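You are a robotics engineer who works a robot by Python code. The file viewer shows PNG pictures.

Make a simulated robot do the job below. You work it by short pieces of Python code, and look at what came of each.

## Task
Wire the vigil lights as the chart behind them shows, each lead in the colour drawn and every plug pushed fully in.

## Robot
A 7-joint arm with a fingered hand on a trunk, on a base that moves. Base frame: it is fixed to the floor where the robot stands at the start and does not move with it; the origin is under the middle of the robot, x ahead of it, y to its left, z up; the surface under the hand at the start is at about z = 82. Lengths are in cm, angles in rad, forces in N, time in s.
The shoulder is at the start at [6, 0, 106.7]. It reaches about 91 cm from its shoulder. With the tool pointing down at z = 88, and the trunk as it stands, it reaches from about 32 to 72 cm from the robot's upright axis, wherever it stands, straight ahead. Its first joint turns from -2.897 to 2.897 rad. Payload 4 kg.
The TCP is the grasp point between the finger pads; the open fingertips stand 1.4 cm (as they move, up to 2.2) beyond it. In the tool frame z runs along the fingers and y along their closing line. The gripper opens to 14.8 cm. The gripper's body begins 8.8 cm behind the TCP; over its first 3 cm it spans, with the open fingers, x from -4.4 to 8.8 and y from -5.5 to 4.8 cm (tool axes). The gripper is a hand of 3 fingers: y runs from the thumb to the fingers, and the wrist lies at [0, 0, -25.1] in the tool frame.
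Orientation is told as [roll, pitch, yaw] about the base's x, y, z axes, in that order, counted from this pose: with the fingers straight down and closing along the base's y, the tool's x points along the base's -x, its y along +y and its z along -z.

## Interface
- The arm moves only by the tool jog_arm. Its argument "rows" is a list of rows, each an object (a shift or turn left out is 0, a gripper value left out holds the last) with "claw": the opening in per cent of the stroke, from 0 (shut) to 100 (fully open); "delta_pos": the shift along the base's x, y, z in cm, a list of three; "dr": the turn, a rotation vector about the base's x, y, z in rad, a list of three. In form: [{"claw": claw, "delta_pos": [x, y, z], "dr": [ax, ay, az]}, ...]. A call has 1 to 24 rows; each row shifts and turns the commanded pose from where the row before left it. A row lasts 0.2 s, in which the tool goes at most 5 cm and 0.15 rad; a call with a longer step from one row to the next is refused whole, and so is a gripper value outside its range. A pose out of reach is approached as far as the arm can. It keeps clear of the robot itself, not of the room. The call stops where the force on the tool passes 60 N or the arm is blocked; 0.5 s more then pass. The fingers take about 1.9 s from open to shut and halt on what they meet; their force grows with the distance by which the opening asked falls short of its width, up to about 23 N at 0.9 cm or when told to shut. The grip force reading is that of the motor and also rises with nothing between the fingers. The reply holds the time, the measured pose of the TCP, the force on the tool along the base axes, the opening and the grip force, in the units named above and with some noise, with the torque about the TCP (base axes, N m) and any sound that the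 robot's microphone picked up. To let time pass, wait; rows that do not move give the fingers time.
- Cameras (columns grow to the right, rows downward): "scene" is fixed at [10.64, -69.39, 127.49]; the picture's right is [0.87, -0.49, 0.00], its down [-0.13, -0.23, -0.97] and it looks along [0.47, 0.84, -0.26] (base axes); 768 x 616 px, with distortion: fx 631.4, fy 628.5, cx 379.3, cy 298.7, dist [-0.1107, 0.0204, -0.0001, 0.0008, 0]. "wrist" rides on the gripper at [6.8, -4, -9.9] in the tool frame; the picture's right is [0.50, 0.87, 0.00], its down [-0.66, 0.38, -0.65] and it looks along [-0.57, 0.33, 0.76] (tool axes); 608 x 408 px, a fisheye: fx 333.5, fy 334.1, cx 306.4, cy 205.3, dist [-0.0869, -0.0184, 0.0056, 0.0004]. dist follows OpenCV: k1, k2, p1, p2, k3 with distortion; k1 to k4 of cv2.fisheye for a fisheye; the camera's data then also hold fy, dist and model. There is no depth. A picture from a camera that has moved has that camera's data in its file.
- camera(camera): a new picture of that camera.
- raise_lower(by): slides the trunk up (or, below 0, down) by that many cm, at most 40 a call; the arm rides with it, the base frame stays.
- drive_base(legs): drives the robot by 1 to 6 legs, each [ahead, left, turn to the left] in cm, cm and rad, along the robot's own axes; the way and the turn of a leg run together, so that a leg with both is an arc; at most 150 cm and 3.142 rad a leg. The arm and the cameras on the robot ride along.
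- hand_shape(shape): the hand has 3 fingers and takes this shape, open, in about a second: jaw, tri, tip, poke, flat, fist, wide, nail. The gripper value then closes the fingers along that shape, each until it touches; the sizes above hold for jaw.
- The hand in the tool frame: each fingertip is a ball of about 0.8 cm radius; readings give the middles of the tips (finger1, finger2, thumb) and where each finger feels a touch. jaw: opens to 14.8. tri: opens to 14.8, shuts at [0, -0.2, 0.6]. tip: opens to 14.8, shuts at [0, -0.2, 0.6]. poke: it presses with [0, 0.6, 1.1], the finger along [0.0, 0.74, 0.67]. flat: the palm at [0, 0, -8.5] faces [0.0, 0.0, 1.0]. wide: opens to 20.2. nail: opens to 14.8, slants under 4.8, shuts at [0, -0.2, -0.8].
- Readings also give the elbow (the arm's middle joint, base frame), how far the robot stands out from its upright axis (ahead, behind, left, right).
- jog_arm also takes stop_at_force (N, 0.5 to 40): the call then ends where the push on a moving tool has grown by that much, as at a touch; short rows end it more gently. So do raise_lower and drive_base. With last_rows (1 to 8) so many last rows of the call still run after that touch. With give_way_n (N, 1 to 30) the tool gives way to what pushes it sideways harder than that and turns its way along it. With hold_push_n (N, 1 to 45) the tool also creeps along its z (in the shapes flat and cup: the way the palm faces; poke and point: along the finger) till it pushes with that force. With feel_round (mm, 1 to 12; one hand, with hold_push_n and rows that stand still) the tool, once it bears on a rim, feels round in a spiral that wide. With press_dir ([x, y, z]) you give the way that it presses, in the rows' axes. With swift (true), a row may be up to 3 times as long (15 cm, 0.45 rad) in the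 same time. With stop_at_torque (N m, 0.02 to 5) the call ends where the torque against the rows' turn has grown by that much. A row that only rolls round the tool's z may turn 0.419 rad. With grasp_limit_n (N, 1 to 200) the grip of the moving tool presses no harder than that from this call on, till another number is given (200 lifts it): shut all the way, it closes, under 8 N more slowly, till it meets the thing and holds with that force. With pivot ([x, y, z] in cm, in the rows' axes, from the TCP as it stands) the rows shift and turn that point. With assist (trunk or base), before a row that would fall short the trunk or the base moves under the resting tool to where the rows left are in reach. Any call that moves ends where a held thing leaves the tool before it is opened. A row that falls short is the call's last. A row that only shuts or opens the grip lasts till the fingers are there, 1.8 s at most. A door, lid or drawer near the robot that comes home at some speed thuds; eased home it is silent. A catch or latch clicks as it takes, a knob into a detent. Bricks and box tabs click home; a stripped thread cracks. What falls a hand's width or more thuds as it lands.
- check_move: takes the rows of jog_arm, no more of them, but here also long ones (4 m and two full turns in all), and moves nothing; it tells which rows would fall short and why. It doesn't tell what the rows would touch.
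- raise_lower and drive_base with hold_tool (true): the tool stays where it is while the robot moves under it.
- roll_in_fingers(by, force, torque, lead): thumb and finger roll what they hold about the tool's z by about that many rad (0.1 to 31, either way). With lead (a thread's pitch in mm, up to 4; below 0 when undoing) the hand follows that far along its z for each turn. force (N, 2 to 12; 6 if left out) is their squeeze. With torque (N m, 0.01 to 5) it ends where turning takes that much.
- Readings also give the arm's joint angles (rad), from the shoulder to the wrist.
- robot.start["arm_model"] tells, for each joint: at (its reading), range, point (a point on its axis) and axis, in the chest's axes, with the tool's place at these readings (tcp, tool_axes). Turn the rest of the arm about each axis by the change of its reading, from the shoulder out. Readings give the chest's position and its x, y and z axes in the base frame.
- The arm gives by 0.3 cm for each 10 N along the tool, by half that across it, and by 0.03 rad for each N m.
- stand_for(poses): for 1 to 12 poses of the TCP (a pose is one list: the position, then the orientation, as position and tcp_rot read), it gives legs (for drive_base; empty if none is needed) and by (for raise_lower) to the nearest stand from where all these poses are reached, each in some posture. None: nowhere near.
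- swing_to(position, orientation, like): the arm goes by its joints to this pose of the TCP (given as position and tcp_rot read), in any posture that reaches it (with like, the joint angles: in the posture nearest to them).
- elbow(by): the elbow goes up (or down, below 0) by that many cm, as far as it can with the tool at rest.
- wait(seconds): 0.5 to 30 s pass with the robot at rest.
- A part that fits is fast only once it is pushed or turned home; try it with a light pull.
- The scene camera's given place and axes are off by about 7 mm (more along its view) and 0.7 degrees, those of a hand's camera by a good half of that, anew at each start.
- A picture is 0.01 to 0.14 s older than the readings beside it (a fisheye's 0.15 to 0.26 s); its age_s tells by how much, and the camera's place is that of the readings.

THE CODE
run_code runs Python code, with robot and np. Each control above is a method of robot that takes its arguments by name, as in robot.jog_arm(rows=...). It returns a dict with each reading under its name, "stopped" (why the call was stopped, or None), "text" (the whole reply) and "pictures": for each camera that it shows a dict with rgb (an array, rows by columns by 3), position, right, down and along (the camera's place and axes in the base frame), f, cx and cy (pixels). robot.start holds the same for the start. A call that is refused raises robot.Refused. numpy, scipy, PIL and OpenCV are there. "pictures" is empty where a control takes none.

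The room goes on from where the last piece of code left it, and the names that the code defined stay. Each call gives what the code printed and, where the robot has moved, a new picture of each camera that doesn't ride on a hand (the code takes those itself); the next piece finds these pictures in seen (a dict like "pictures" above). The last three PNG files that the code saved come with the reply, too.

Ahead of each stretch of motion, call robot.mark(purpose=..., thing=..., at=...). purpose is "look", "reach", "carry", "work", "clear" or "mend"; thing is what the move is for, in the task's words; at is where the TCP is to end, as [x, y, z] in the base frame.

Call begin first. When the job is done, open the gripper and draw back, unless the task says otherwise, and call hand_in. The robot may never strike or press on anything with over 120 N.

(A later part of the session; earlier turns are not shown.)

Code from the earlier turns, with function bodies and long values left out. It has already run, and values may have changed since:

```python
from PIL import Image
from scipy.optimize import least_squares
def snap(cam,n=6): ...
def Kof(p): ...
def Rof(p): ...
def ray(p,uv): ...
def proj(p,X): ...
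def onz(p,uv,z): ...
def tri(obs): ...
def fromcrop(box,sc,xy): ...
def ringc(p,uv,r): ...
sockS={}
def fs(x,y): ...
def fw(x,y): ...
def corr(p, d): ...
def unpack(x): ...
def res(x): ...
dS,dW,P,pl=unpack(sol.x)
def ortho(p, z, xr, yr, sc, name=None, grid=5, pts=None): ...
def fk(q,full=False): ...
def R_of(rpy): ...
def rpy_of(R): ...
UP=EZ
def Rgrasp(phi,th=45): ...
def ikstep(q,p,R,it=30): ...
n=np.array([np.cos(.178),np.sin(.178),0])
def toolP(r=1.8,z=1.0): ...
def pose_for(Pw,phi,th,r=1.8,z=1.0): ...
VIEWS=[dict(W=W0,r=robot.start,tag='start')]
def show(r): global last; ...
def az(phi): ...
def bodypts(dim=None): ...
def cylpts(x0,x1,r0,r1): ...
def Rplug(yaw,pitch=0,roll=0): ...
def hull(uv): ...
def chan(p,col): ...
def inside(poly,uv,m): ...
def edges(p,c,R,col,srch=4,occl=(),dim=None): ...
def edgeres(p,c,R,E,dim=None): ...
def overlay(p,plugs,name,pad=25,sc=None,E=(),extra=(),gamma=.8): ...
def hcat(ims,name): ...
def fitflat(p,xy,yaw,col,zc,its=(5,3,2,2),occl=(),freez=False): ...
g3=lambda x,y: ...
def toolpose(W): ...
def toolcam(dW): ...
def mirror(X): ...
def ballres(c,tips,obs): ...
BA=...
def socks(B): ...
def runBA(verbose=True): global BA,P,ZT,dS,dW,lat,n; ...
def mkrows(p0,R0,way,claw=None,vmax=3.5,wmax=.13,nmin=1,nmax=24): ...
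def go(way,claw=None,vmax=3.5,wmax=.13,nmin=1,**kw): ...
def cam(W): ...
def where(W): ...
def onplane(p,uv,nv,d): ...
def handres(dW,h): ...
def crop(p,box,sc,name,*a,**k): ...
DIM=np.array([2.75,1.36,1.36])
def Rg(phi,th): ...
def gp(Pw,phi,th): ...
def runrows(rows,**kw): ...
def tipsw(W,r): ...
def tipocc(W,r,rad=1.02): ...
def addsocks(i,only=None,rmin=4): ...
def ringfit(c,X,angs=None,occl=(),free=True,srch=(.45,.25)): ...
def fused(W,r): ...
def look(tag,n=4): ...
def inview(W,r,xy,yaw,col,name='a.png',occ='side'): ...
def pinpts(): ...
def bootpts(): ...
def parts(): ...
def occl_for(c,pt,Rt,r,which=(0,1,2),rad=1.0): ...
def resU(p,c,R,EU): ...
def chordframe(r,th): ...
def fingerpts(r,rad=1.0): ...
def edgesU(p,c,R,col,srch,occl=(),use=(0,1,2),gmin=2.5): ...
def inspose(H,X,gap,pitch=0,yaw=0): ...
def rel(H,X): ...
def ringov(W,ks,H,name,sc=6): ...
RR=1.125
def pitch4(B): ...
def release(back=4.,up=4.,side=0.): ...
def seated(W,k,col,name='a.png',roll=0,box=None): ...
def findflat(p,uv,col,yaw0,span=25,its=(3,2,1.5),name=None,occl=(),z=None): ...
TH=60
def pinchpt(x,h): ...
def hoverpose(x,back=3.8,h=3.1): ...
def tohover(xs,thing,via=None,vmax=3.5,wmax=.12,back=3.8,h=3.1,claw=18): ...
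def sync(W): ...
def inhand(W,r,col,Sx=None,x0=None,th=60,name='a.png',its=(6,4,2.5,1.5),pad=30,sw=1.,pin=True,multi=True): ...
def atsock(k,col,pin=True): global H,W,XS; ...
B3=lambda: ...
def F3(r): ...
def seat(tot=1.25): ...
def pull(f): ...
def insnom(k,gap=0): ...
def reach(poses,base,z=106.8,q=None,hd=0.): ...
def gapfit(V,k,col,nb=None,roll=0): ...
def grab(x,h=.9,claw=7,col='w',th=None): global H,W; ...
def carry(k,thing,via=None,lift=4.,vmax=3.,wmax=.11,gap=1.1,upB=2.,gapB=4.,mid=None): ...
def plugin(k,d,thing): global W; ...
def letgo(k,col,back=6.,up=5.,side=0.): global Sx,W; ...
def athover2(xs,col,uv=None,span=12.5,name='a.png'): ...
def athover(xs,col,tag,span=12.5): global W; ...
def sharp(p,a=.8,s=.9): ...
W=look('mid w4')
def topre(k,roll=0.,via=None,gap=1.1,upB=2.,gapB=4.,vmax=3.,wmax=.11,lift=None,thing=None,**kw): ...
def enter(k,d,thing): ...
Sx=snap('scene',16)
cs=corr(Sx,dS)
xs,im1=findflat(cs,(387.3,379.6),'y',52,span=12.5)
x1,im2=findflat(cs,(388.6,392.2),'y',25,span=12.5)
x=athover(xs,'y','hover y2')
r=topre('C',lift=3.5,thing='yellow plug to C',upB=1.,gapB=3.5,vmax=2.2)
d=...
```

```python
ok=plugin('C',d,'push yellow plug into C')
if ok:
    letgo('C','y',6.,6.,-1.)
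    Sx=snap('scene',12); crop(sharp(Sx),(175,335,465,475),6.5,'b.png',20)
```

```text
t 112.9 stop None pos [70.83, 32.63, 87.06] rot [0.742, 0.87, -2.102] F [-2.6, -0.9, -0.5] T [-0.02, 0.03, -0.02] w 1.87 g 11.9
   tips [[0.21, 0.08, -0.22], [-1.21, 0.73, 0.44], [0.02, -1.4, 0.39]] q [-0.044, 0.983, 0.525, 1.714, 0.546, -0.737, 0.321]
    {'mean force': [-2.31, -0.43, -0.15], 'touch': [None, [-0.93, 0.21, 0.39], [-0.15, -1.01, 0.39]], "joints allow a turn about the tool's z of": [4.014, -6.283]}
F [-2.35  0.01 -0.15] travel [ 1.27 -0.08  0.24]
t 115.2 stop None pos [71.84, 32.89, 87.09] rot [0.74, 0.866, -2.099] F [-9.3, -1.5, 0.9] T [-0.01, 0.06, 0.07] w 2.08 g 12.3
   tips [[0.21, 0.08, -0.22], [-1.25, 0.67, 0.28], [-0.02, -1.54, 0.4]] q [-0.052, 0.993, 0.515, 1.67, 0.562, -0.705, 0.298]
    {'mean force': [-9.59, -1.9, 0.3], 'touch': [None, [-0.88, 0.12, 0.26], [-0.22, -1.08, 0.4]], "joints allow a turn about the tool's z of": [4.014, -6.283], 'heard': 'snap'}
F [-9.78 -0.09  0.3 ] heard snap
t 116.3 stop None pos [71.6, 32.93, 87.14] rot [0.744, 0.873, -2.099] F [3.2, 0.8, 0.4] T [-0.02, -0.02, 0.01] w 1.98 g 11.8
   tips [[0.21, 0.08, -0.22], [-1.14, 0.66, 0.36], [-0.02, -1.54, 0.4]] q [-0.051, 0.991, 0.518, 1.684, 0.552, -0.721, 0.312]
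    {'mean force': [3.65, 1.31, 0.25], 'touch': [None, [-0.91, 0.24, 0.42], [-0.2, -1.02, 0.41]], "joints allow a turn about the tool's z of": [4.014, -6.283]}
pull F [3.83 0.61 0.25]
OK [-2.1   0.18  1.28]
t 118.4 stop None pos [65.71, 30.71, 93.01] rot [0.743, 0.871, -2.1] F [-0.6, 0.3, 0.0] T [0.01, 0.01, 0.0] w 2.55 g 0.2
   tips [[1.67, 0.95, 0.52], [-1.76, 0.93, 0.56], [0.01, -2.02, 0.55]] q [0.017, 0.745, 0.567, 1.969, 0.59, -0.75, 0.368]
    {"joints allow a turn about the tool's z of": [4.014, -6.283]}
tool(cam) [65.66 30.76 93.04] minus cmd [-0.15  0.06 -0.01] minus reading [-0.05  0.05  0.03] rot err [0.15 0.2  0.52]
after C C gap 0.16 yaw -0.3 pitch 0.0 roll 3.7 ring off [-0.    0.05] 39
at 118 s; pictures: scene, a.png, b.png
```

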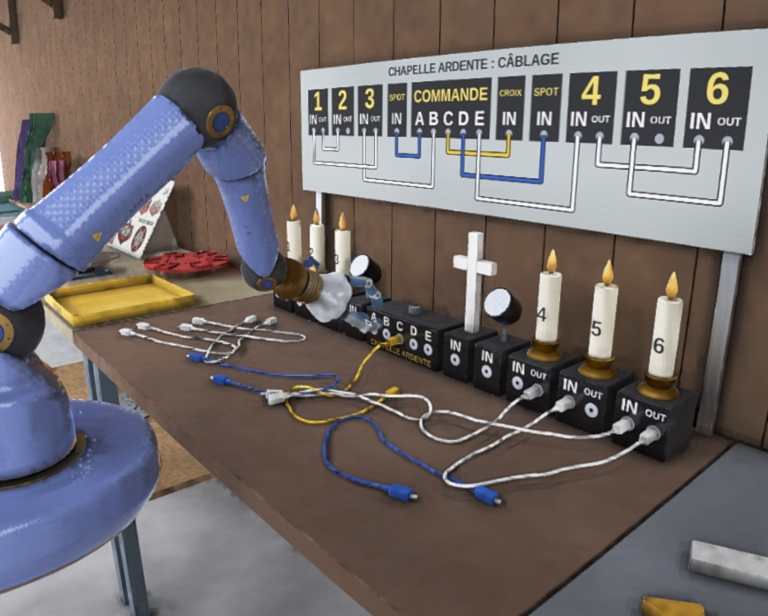

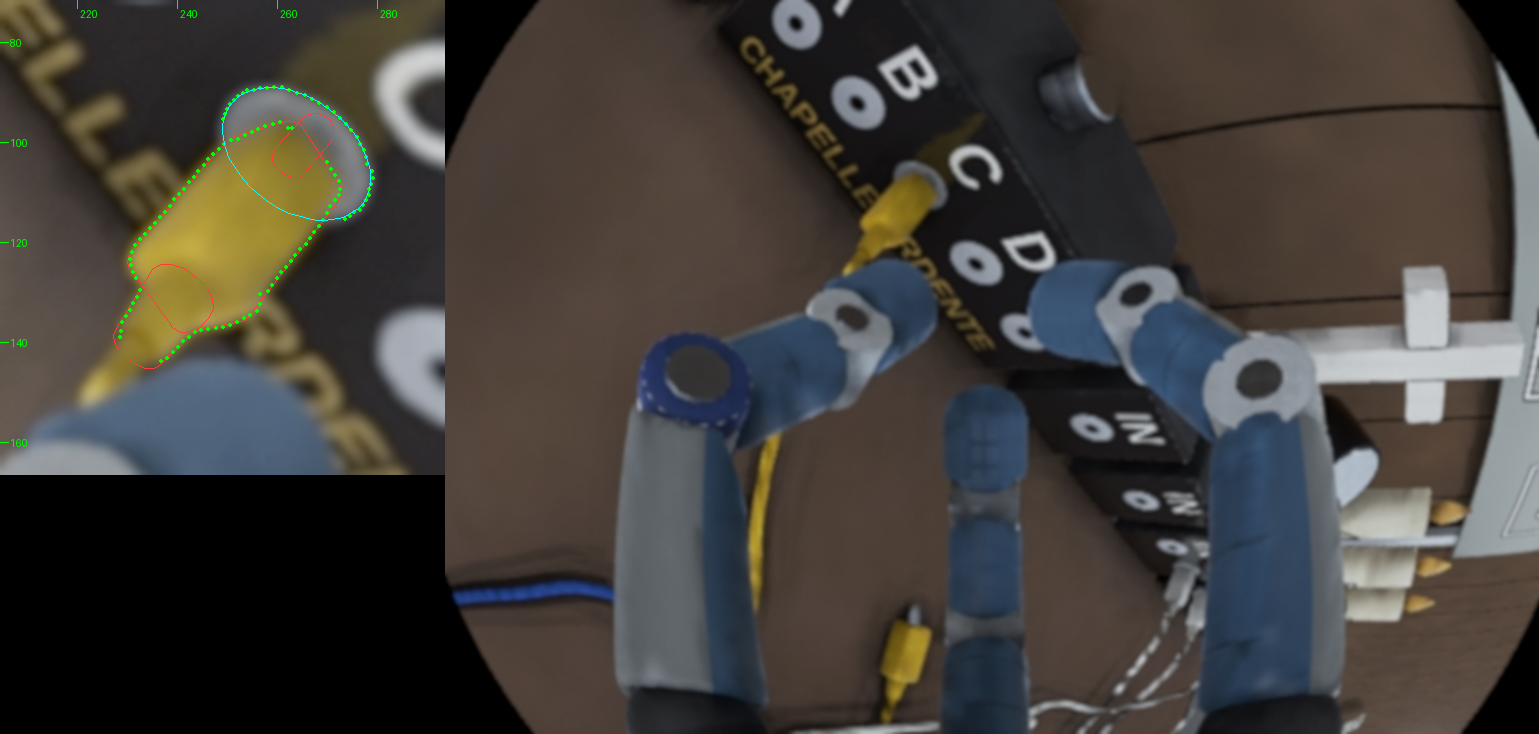

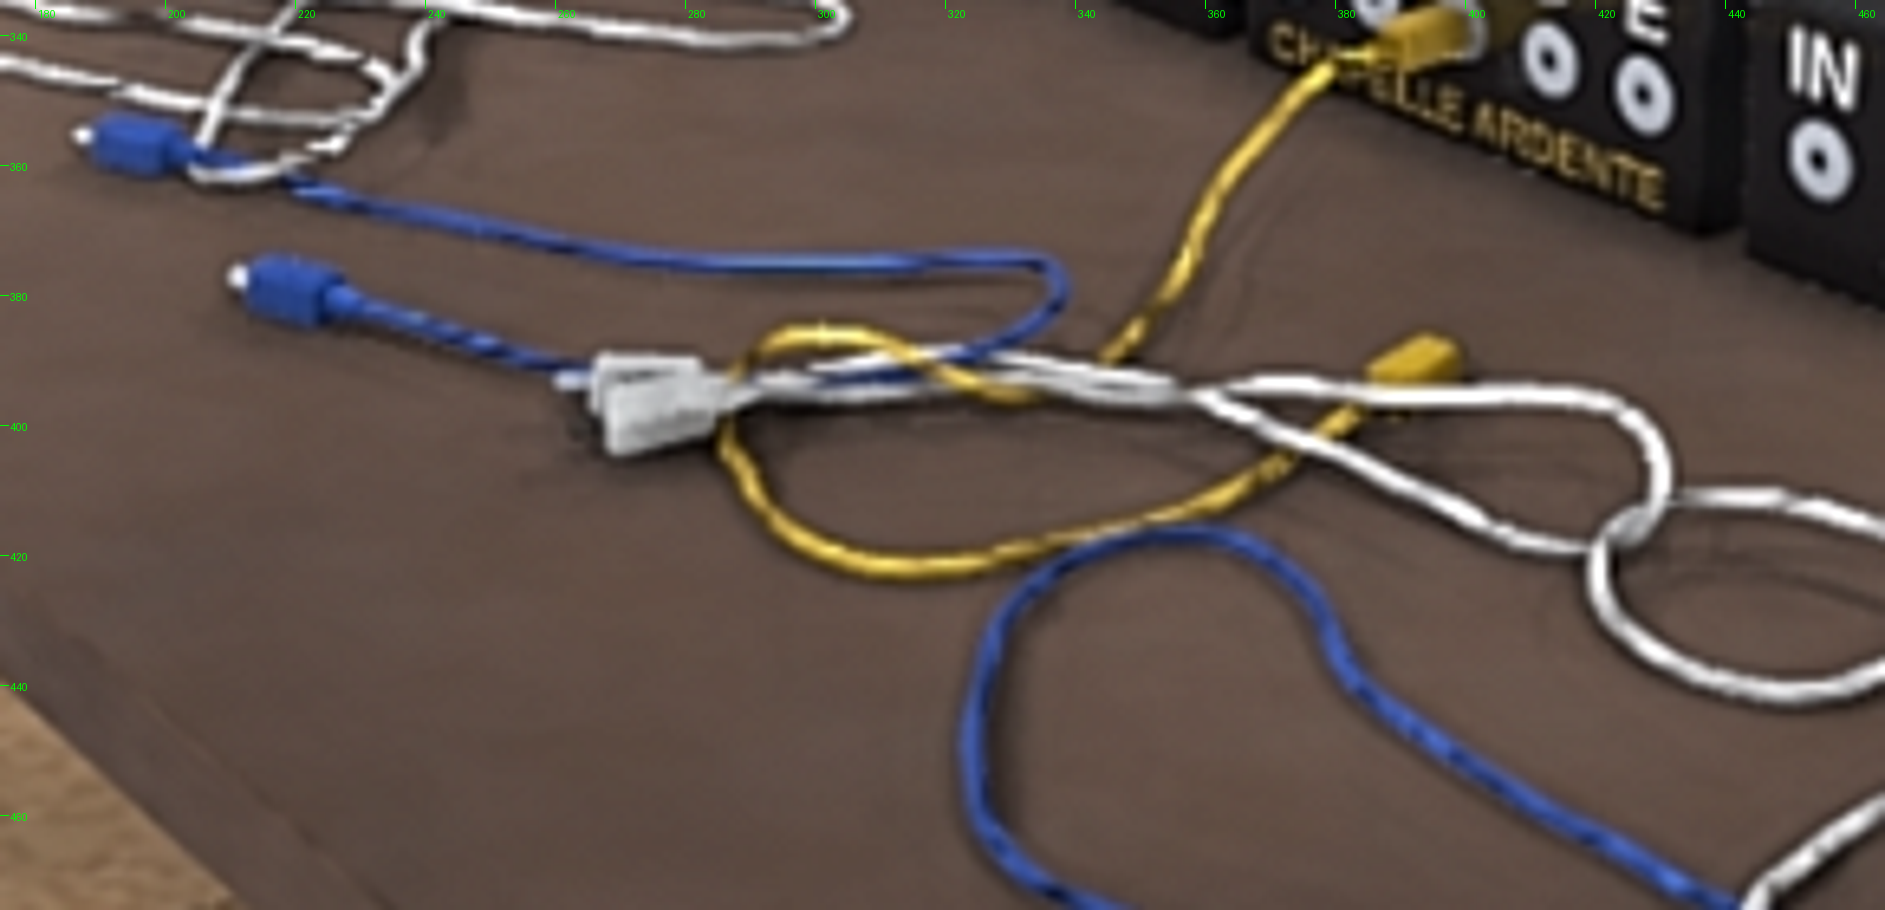

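```python
def scenegap(Sx,k,col,sc=16):
    c=corr(Sx,dS); X=P[k]; off=sockS[k]-proj(c,X)[0]; c=dict(c,cx=c['cx']+off[0],cy=c['cy']+off[1])
    def pose(y): 
        R=Rplug(np.degrees(BA['line'][1])+y[1],y[2],y[3]); return X-n*y[0]-R[:,0]*DIM[0]/2,R
    y=np.array([.05,0,0,0,0.])
    an=np.arange(0,6.4,.2); ring=hull(proj(c,X+RR*(np.outer(np.cos(an),lat)+np.outer(np.sin(an),UP))))
    for s in (1.5,1.,1.):
        EU=edgesU(c,*pose(y),col,s,[ring] if col=='w' else [],use=(0,1))
        so=least_squares(lambda y:np.r_[(resU(c,*pose(y),EU)+y[4])/.5,y[1]/.7,y[2]/.7,y[3]/15,y[4]/.3],y,loss='soft_l1',f_scale=.6); y=so.x
    sd=np.sqrt(np.diag(np.linalg.inv(so.jac.T@so.jac)))
    print(k,'gap %.2f +- %.2f yaw %.1f pitch %.1f roll %.1f bias %.2f px'%(y[0],sd[0],*y[1:]))
    return overlay(c,[pose(y)],None,pad=4,sc=sc,E=[(Q,N) for _,Q,N in EU],extra=[ring])
Sx=snap('scene',20)
hcat([scenegap(Sx,k,c_,10) for k,c_ in [('C','y'),('4O','w'),('5I','w'),('6I','w'),('6O','w')]],'a.png')
crop(sharp(Sx),(375,325,415,355),40,'b.png',5)
```

```text
C gap 0.18 +- 0.12 yaw 1.4 pitch 0.9 roll 2.3 bias -0.19 px
4O gap 0.06 +- 0.18 yaw 0.7 pitch 1.0 roll -10.2 bias 0.24 px
5I gap 0.10 +- 0.12 yaw 0.2 pitch 0.1 roll 7.8 bias 0.11 px
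6I gap 0.26 +- 0.25 yaw -1.1 pitch -1.3 roll -11.4 bias 0.09 px
6O gap 0.16 +- 0.21 yaw 1.0 pitch 0.2 roll -7.0 bias 0.09 px
at 118 s; pictures: a.png, b.png
```

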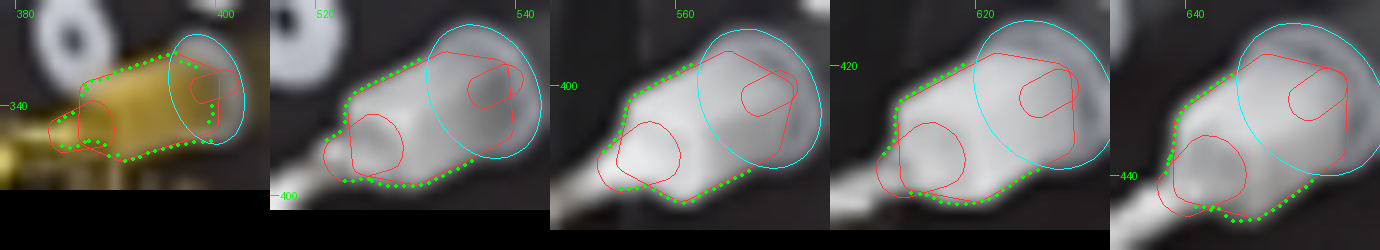

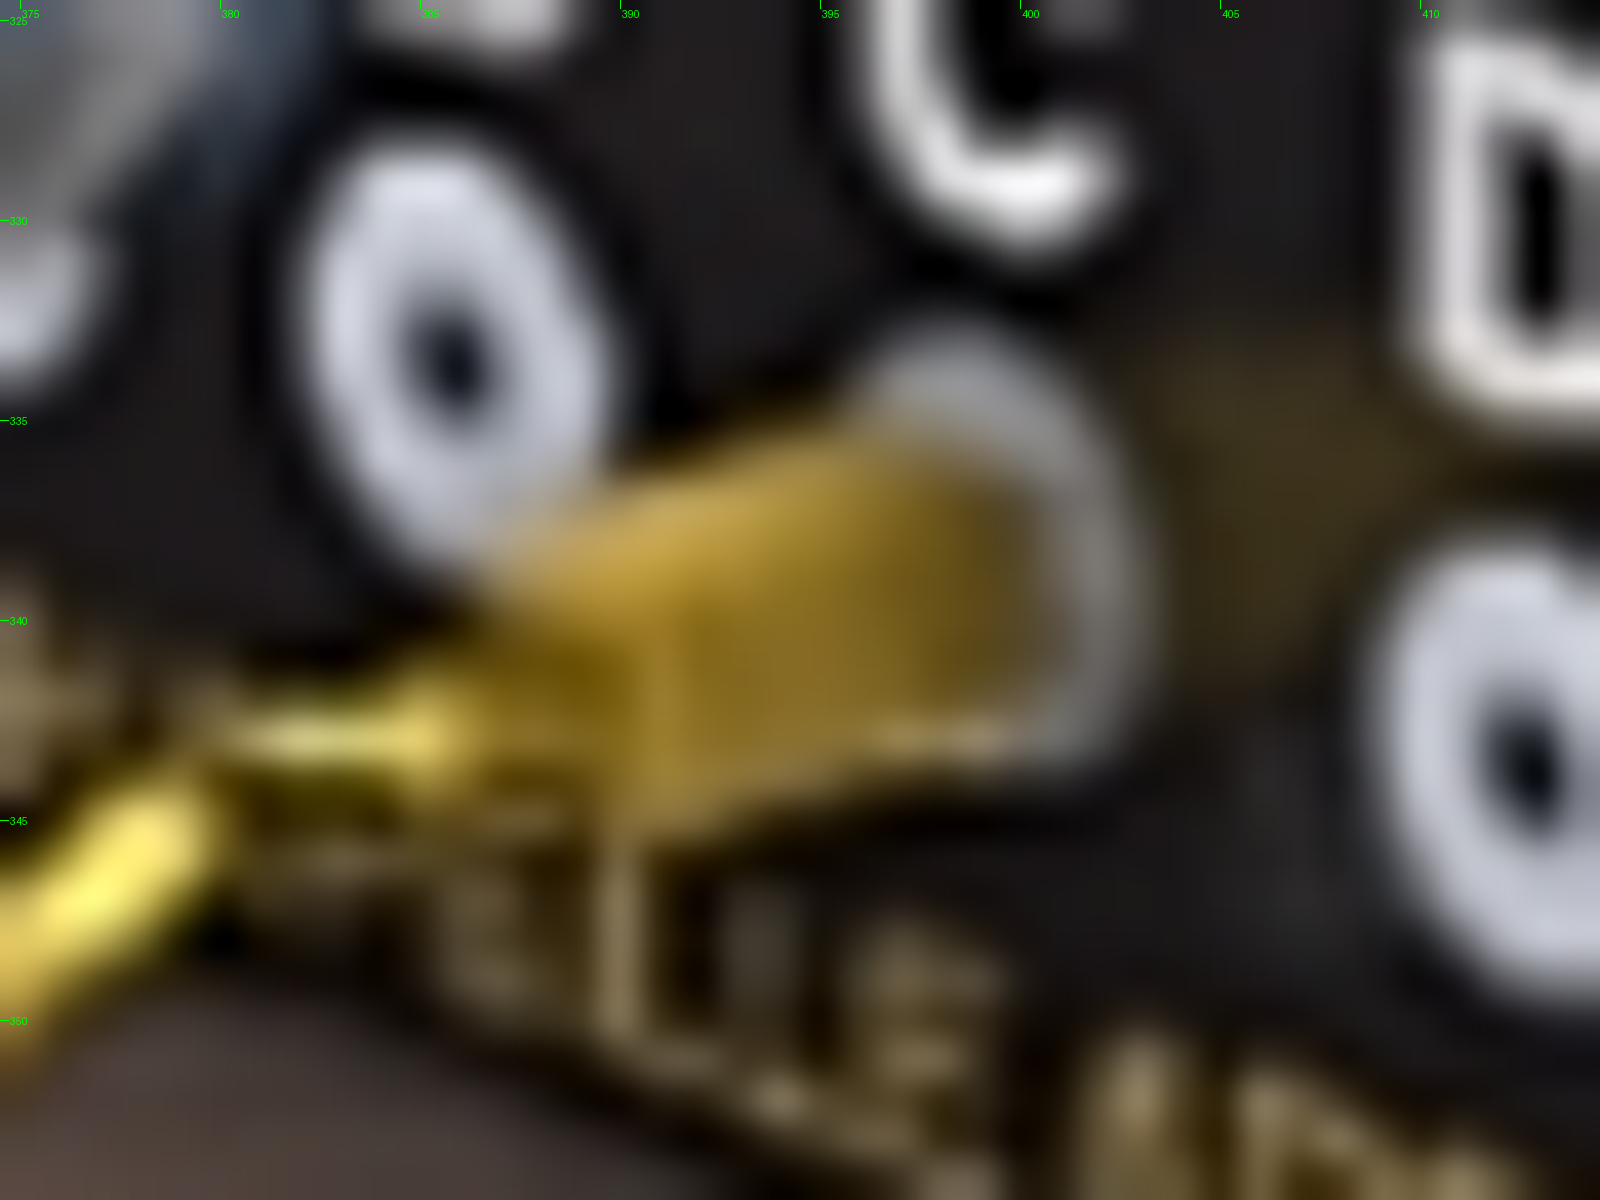

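```python
c=cam(W); xs,im=findflat(c,((906-445)/1.8,651/1.8),'y',25,span=12.5,its=(5,3,2,1.5),name='a.png')
def curve3(pa,uvsA,pb,polyB):
    """points of camera a's curve, triangulated against camera b's polyline"""
    polyB=np.array(polyB,float); s=np.r_[0,np.cumsum(np.linalg.norm(np.diff(polyB,axis=0),axis=1))]; t=np.linspace(0,s[-1],300)
    Q=np.c_[np.interp(t,s,polyB[:,0]),np.interp(t,s,polyB[:,1])]; db=ray(pb,Q); out=[]
    for uv in uvsA:
        da=ray(pa,uv)[0]; nn=np.cross(da,db); dist=np.abs(nn@(pb['position']-pa['position']))/np.linalg.norm(nn,axis=1); j=dist.argmin()
        X,e=tri([(pa,np.array(uv,float)),(pb,Q[j])]); out.append(X); print(X-[0,0,ZT],'miss %.2f'%dist[j])
    return np.array(out)
fb=lambda x_,y_: fromcrop((175,335),6.5,(x_,y_))
U=curve3(c,[((x_-445)/1.8,y_/1.8) for x_,y_ in [(800,731),(860,729),(930,725),(1040,712),(1060,706),(1100,708)]],corr(Sx,dS),[fb(*q) for q in [(1000,360),(1100,375),(1200,392),(1280,382),(1400,395),(1500,397),(1600,400),(1650,440),(1660,490),(1620,530)]])
print((U-np.r_[xs[:2],ZT])@Rplug(xs[2]))
crop(W,(170,320,400,408),8,'b.png',20,gamma=.8)
```

```text
plug [62.54 17.4  24.99] score 56/67 rms 0.28
[56.43 19.82  0.87] miss 0.03
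[58.09 17.63  1.41] miss 0.01
[60.16 14.49  1.91] miss 0.01
[63.99  8.03  2.62] miss 0.64
[64.36  7.86  3.03] miss 1.78
[64.48  6.96  4.18] miss 3.73
[[ -4.51   4.77   0.87]
 [ -3.94   2.09   1.41]
 [ -3.39  -1.64   1.91]
 [ -2.65  -9.11   2.62]
 [ -2.39  -9.42   3.03]
 [ -2.65 -10.28   4.18]]
at 118 s; pictures: a.png, b.png
```

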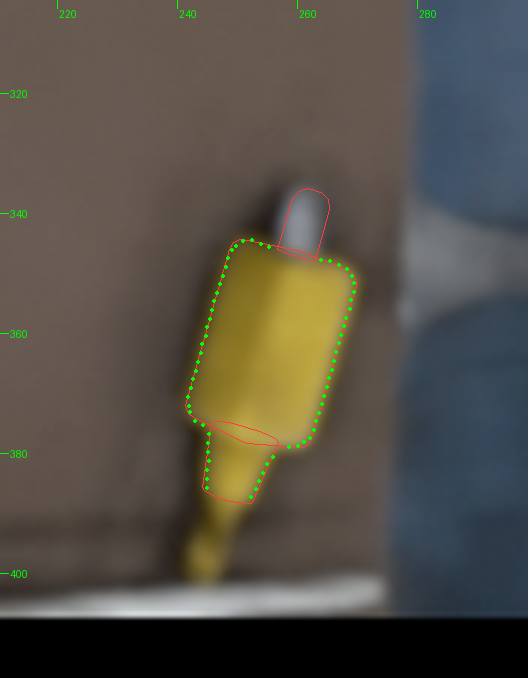

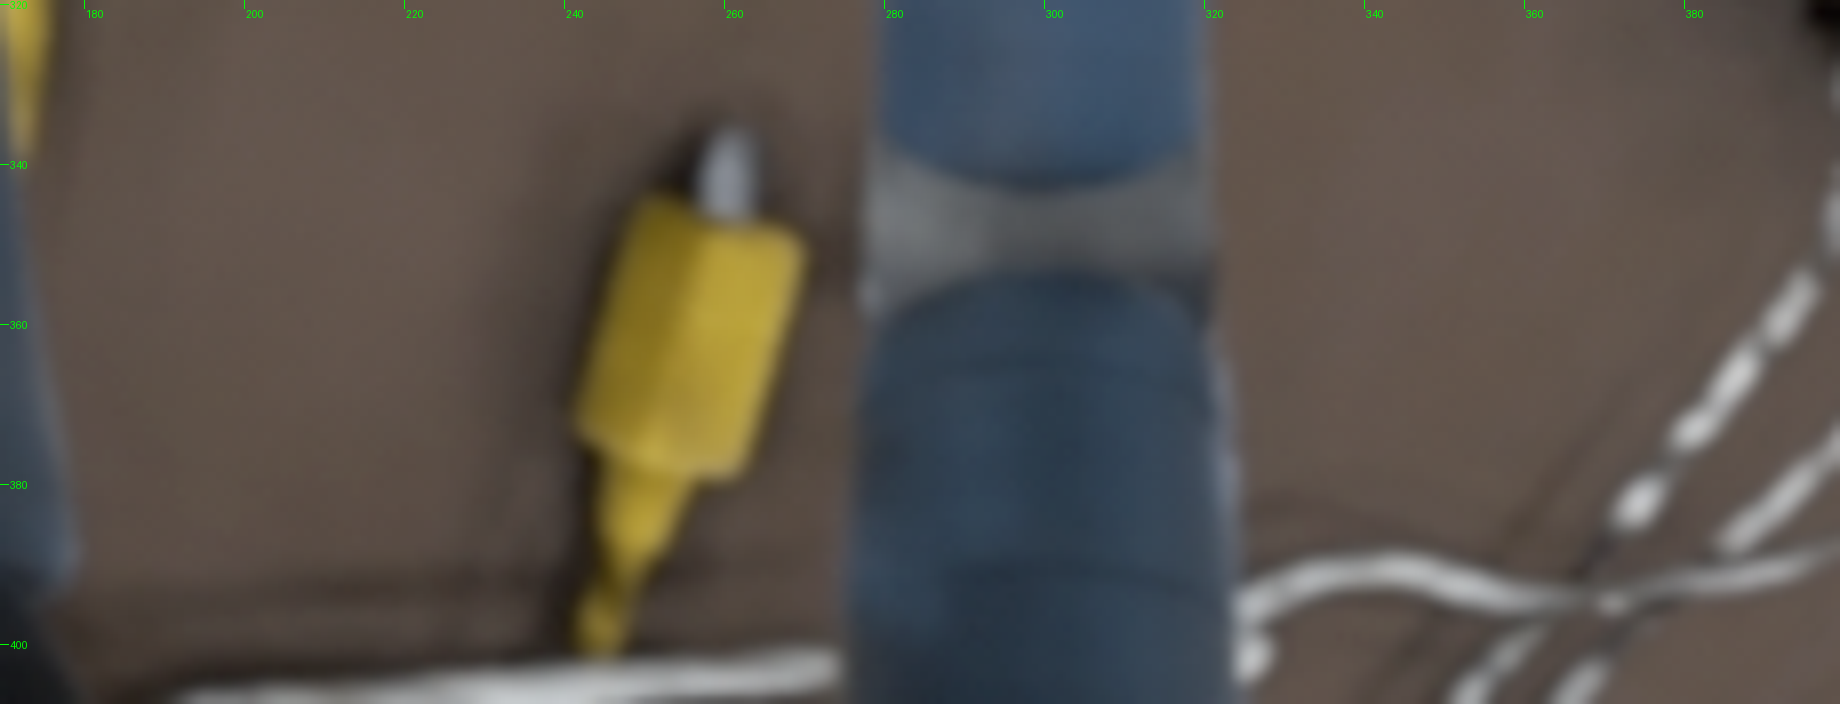

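```python
import inspect
names=['tohover','athover','athover2','grab','topre','atsock','plugin','enter','seat','pull','letgo','runrows','mkrows','go','look','where','sync','show','gp','Rg','az','pinchpt','hoverpose','insnom','reach','findflat','crop','ortho','snap','inhand','rel','gapfit']
Sx=snap('scene',10)
Image.fromarray(Sx['rgb']).resize((1536,1232),Image.LANCZOS).save('a.png')
crop(sharp(Sx),(150,300,450,480),6,'b.png',20)
ortho(corr(Sx,dS),ZT+.4,(22,86),(-30,90),14,'c.png')
```

```text
at 118 s; pictures: a.png, b.png, c.png
```

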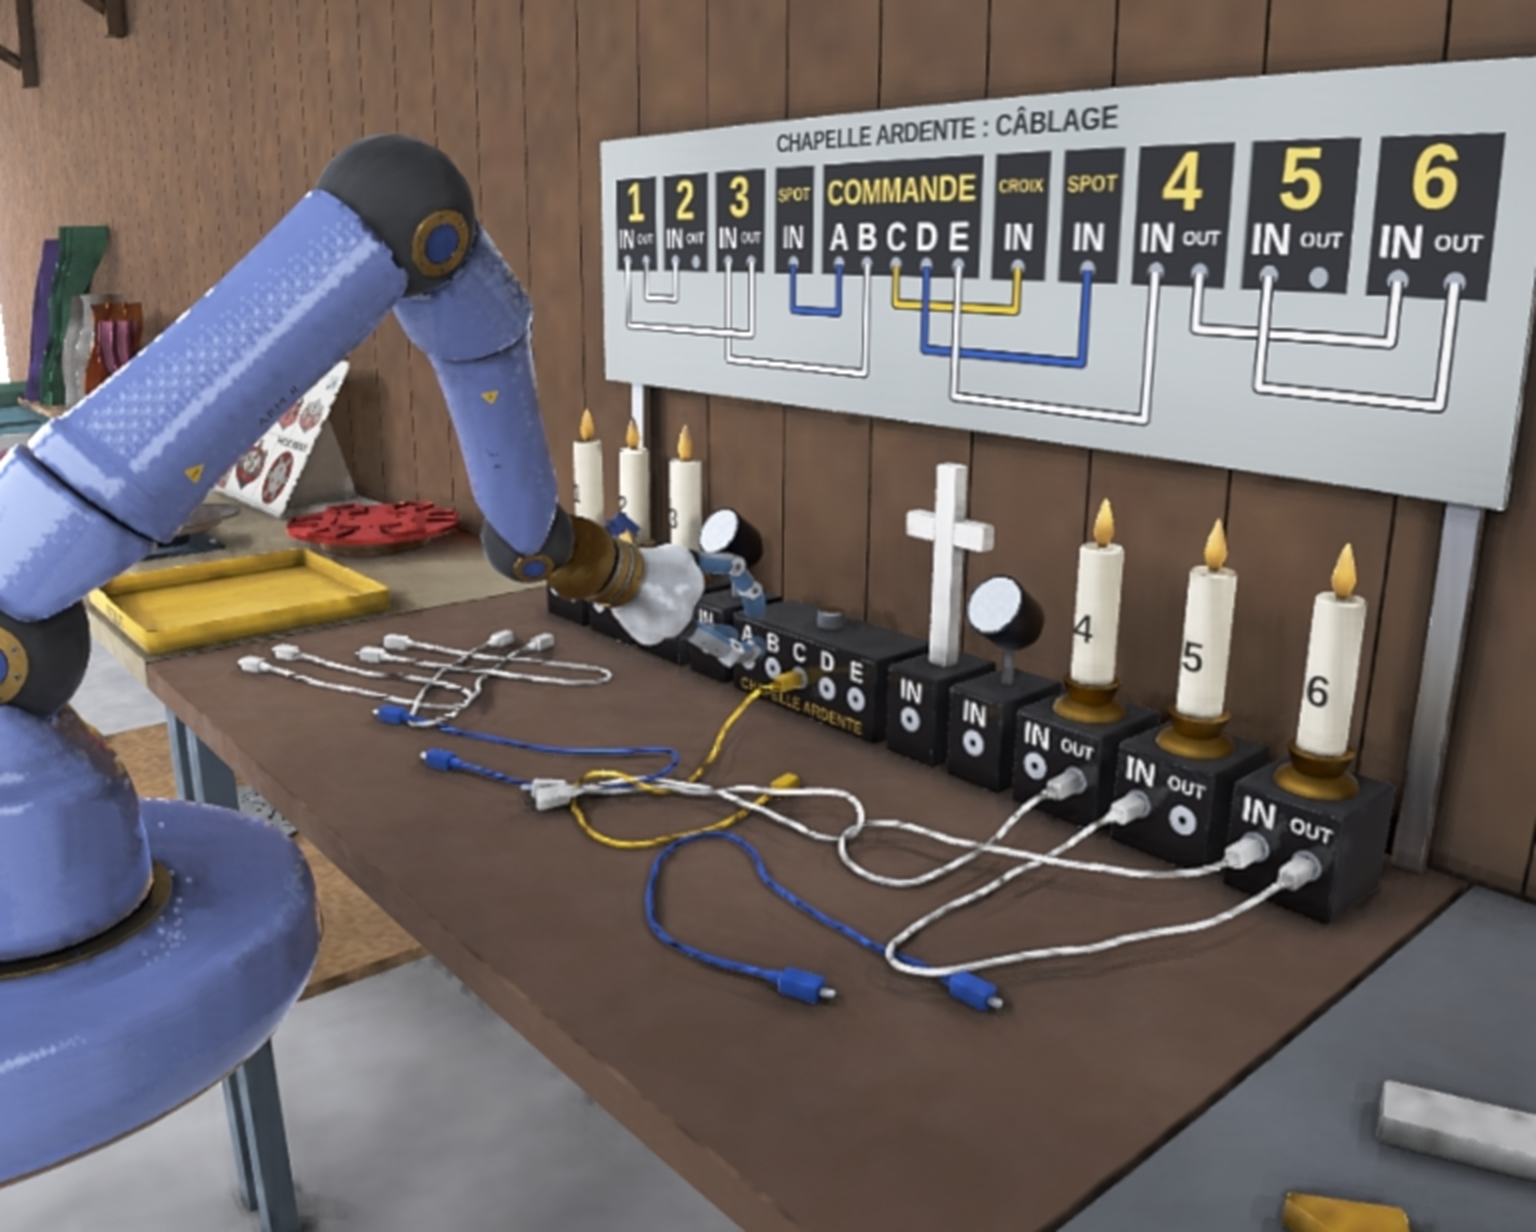

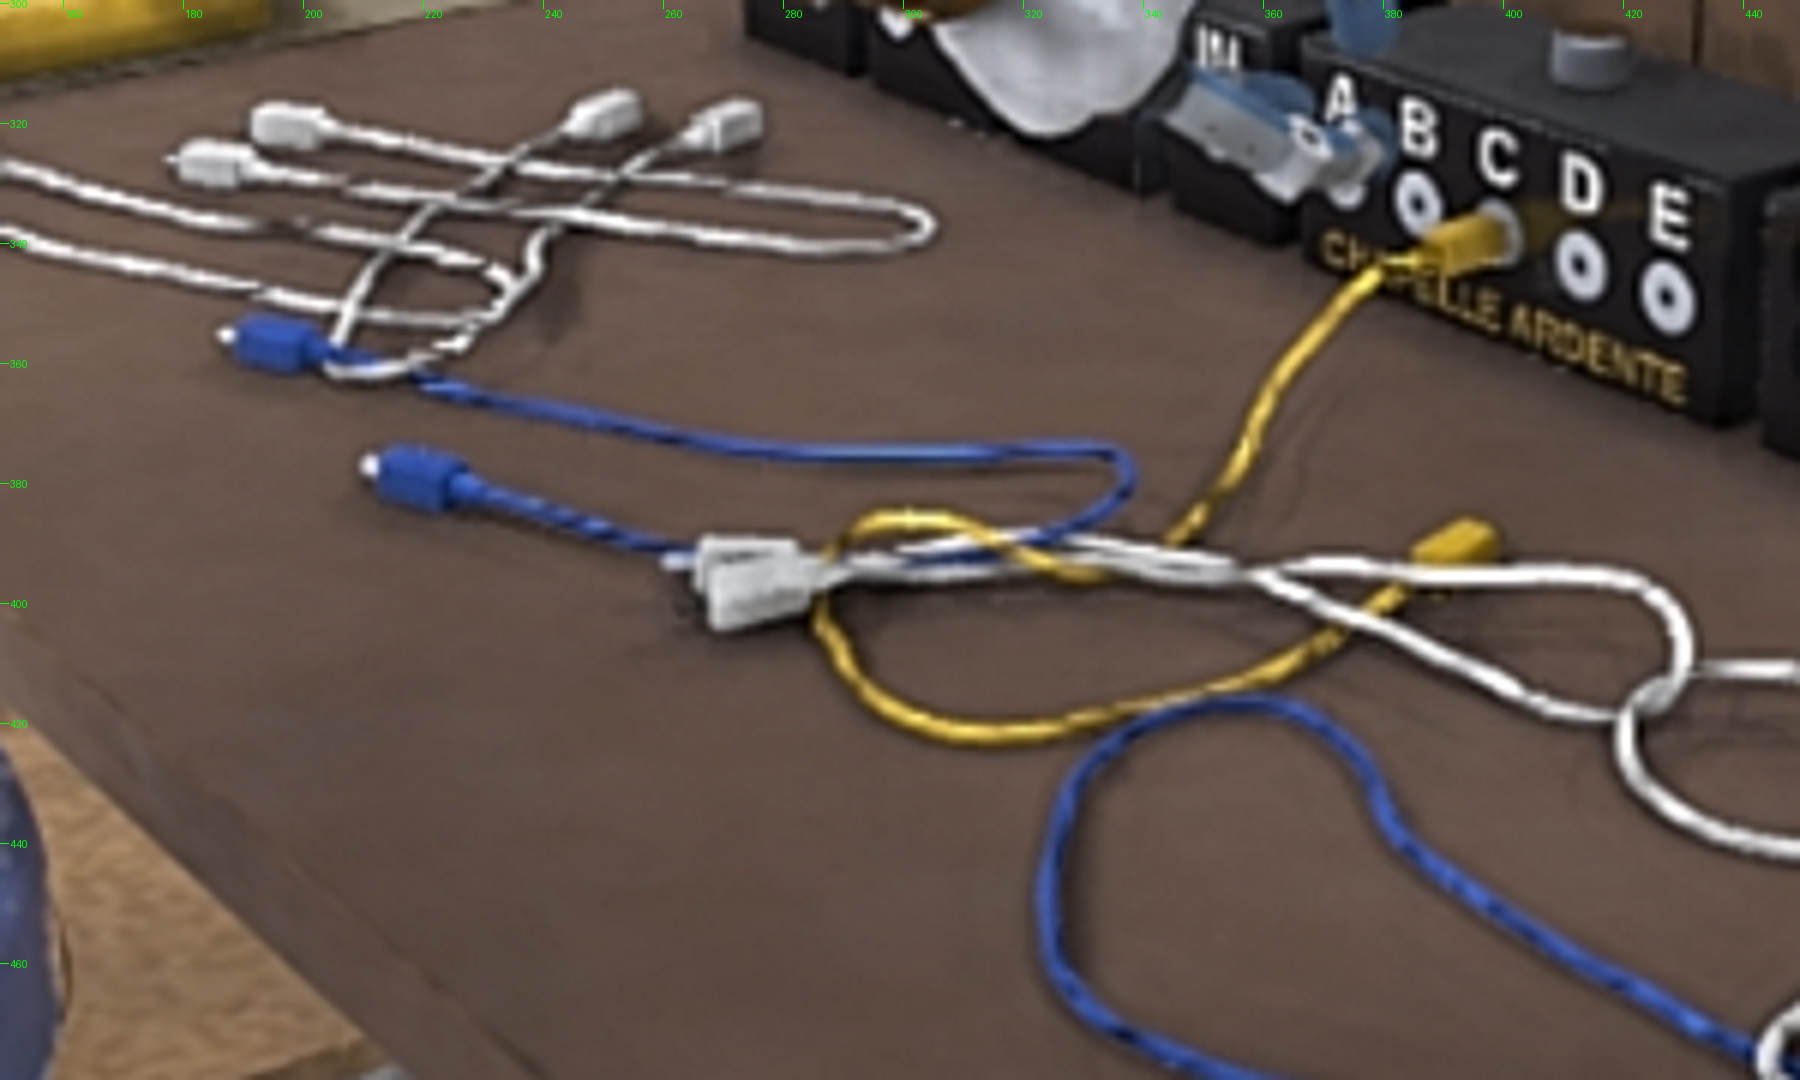

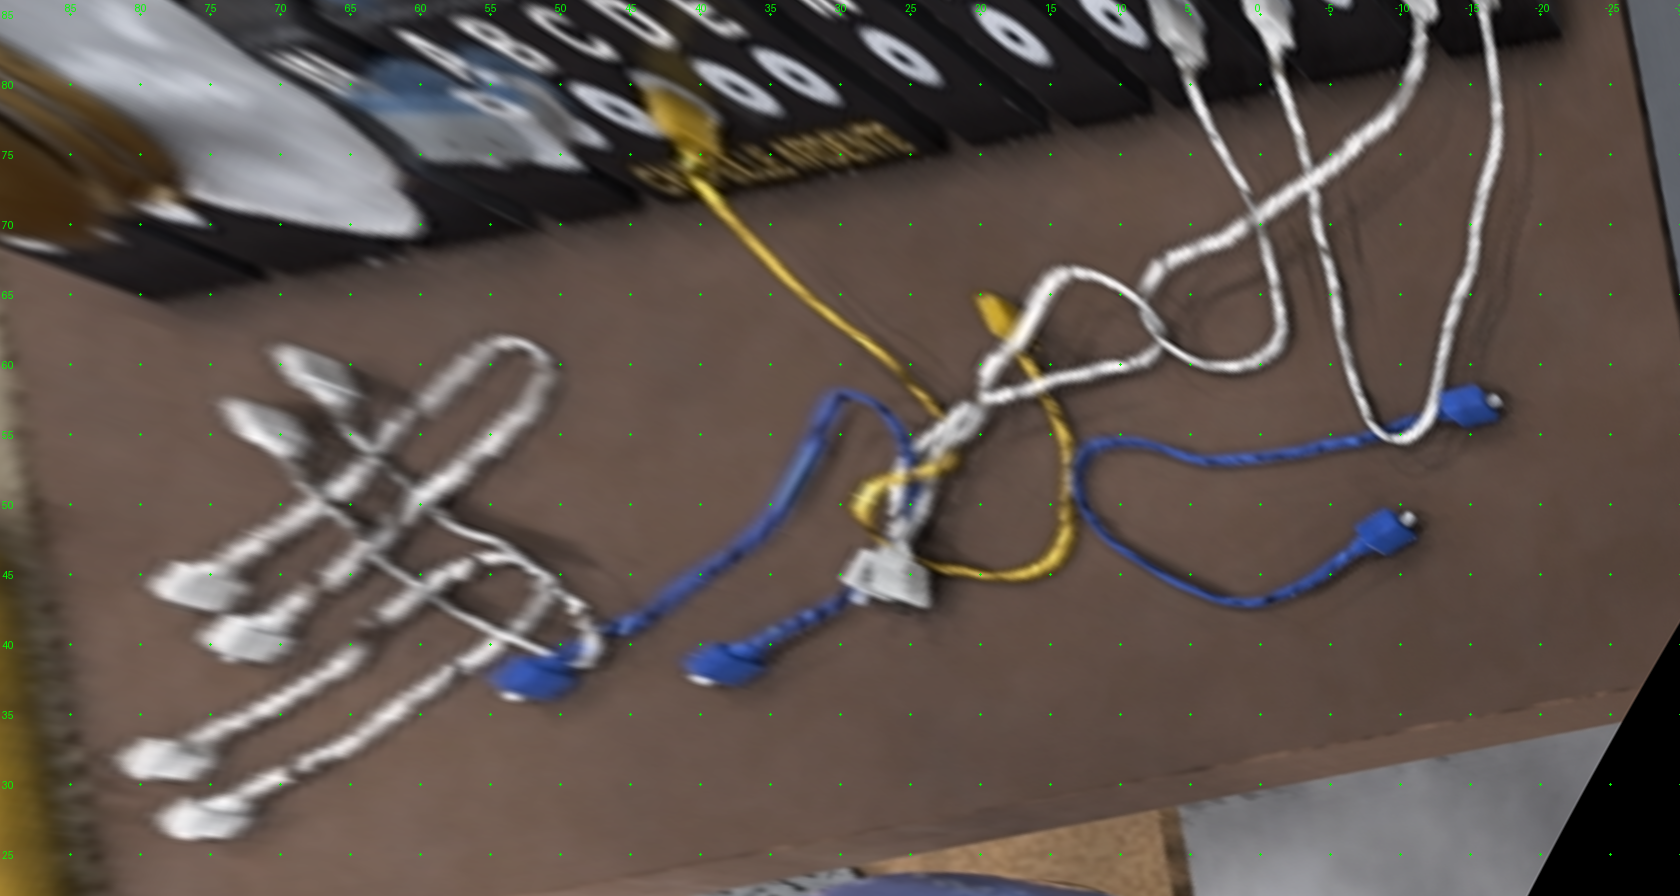

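```python
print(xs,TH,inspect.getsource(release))
xs=np.array(xs)
r=tohover(xs,'yellow lead, second plug',h=3.6,back=3.8)
x=athover(xs,'y','hov y1')
```

```text
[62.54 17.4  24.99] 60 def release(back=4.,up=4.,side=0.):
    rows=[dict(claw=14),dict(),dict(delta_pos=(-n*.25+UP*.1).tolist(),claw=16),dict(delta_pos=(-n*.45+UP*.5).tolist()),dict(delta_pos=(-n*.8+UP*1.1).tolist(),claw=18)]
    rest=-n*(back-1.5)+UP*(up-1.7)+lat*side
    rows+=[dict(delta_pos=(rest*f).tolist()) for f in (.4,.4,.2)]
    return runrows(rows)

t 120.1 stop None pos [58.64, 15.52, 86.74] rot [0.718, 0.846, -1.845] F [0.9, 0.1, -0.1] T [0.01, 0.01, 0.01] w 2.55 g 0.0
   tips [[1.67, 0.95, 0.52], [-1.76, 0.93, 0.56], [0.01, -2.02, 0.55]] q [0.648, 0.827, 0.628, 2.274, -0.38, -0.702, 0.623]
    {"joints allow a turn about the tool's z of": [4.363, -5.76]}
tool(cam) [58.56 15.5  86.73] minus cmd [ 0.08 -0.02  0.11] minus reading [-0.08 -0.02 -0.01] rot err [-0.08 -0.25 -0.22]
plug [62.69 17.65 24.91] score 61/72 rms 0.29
at 120 s; pictures: scene, a.png
```

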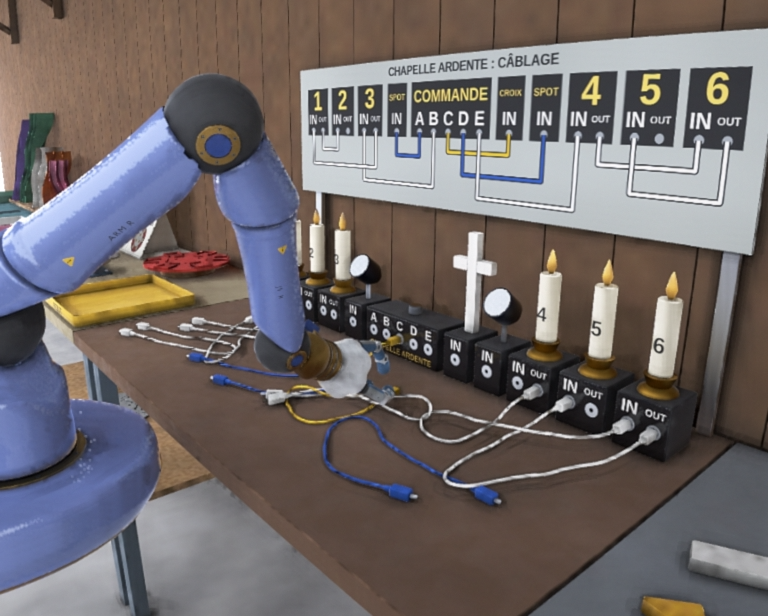

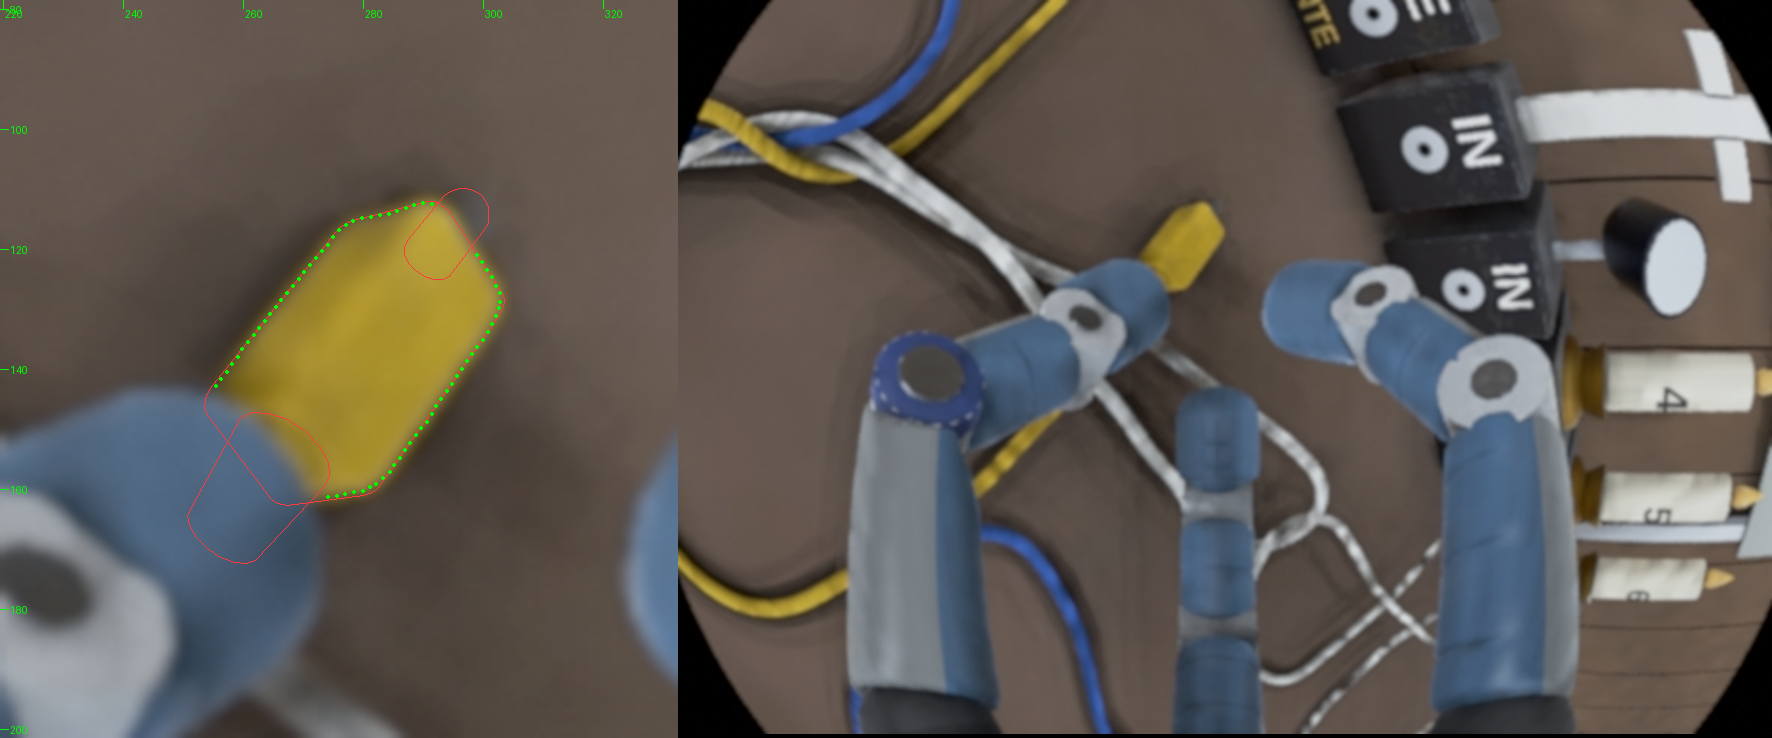

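```python
r=grab(x,col='y'); print(r['text'])
Image.fromarray(W['rgb']).resize((1216,816),Image.BICUBIC).save('b.png')
```

```text
t 123.6 stop None pos [62.21, 17.35, 83.81] rot [0.703, 0.848, -1.861] F [-0.7, 1.6, 0.4] T [-0.01, 0.07, -0.03] w 1.28 g 4.7
   tips [[0.47, 0.34, 0.22], [-1.09, 0.94, 0.49], [-0.02, -1.42, 0.6]] q [0.548, 0.937, 0.599, 2.124, -0.335, -0.672, 0.599]
    {'mean force': [-0.36, 0.2, 0.65], 'touch': [[-0.03, 0.51, 1.16], [-0.72, 0.51, 0.54], [-0.22, -0.86, 0.65]], "joints allow a turn about the tool's z of": [4.363, -5.76]}
tool(cam) [62.11 17.36 83.8 ] minus cmd [ 0.04 -0.01 -0.13] minus reading [-0.1   0.01 -0.01] rot err [ 0.03  0.31 -0.09]
inhand [ 1.35  0.02 -0.27  0.85  3.34  0.49] sd [0.07 0.04 0.07 1.37 2.73 2.35] n [[32, 24]] score 44 rms 0.32
[63.52 17.94  0.74] [26.7  -2.89 -5.42]
clock: 123.6
position: [62.21, 17.35, 83.81]
tcp_rot: [0.703, 0.848, -1.861]
contact_force: [-0.7, 1.6, 0.4]
mean force: [-0.36, 0.2, 0.65]
torque: [-0.01, 0.07, -0.03]
width: 1.28
grasp_force: 4.7
shape: jaw
fingertips: [[0.47, 0.34, 0.22], [-1.09, 0.94, 0.49], [-0.02, -1.42, 0.6]]
touch: [[-0.03, 0.51, 1.16], [-0.72, 0.51, 0.54], [-0.22, -0.86, 0.65]]
joint angles: [0.548, 0.937, 0.599, 2.124, -0.335, -0.672, 0.599]
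elbow: [30.97, -4.19, 124.72]
joints allow a turn about the tool's z of: [4.363, -5.76]
trunk travel left (down, up): [-50.1, 8.9]
robot x, y, heading: [-0.62, 9.29, 0.004]
stands out: [64.9, 29.3, 34.2, 30.0]
chest position: [-0.69, 9.03, 106.86]
chest axes: [[1.0, 0.0002, 0.0], [-0.0002, 1.0, 0.0], [0.0, 0.0, 1.0]]
at 124 s; pictures: scene, a.png, b.png
```

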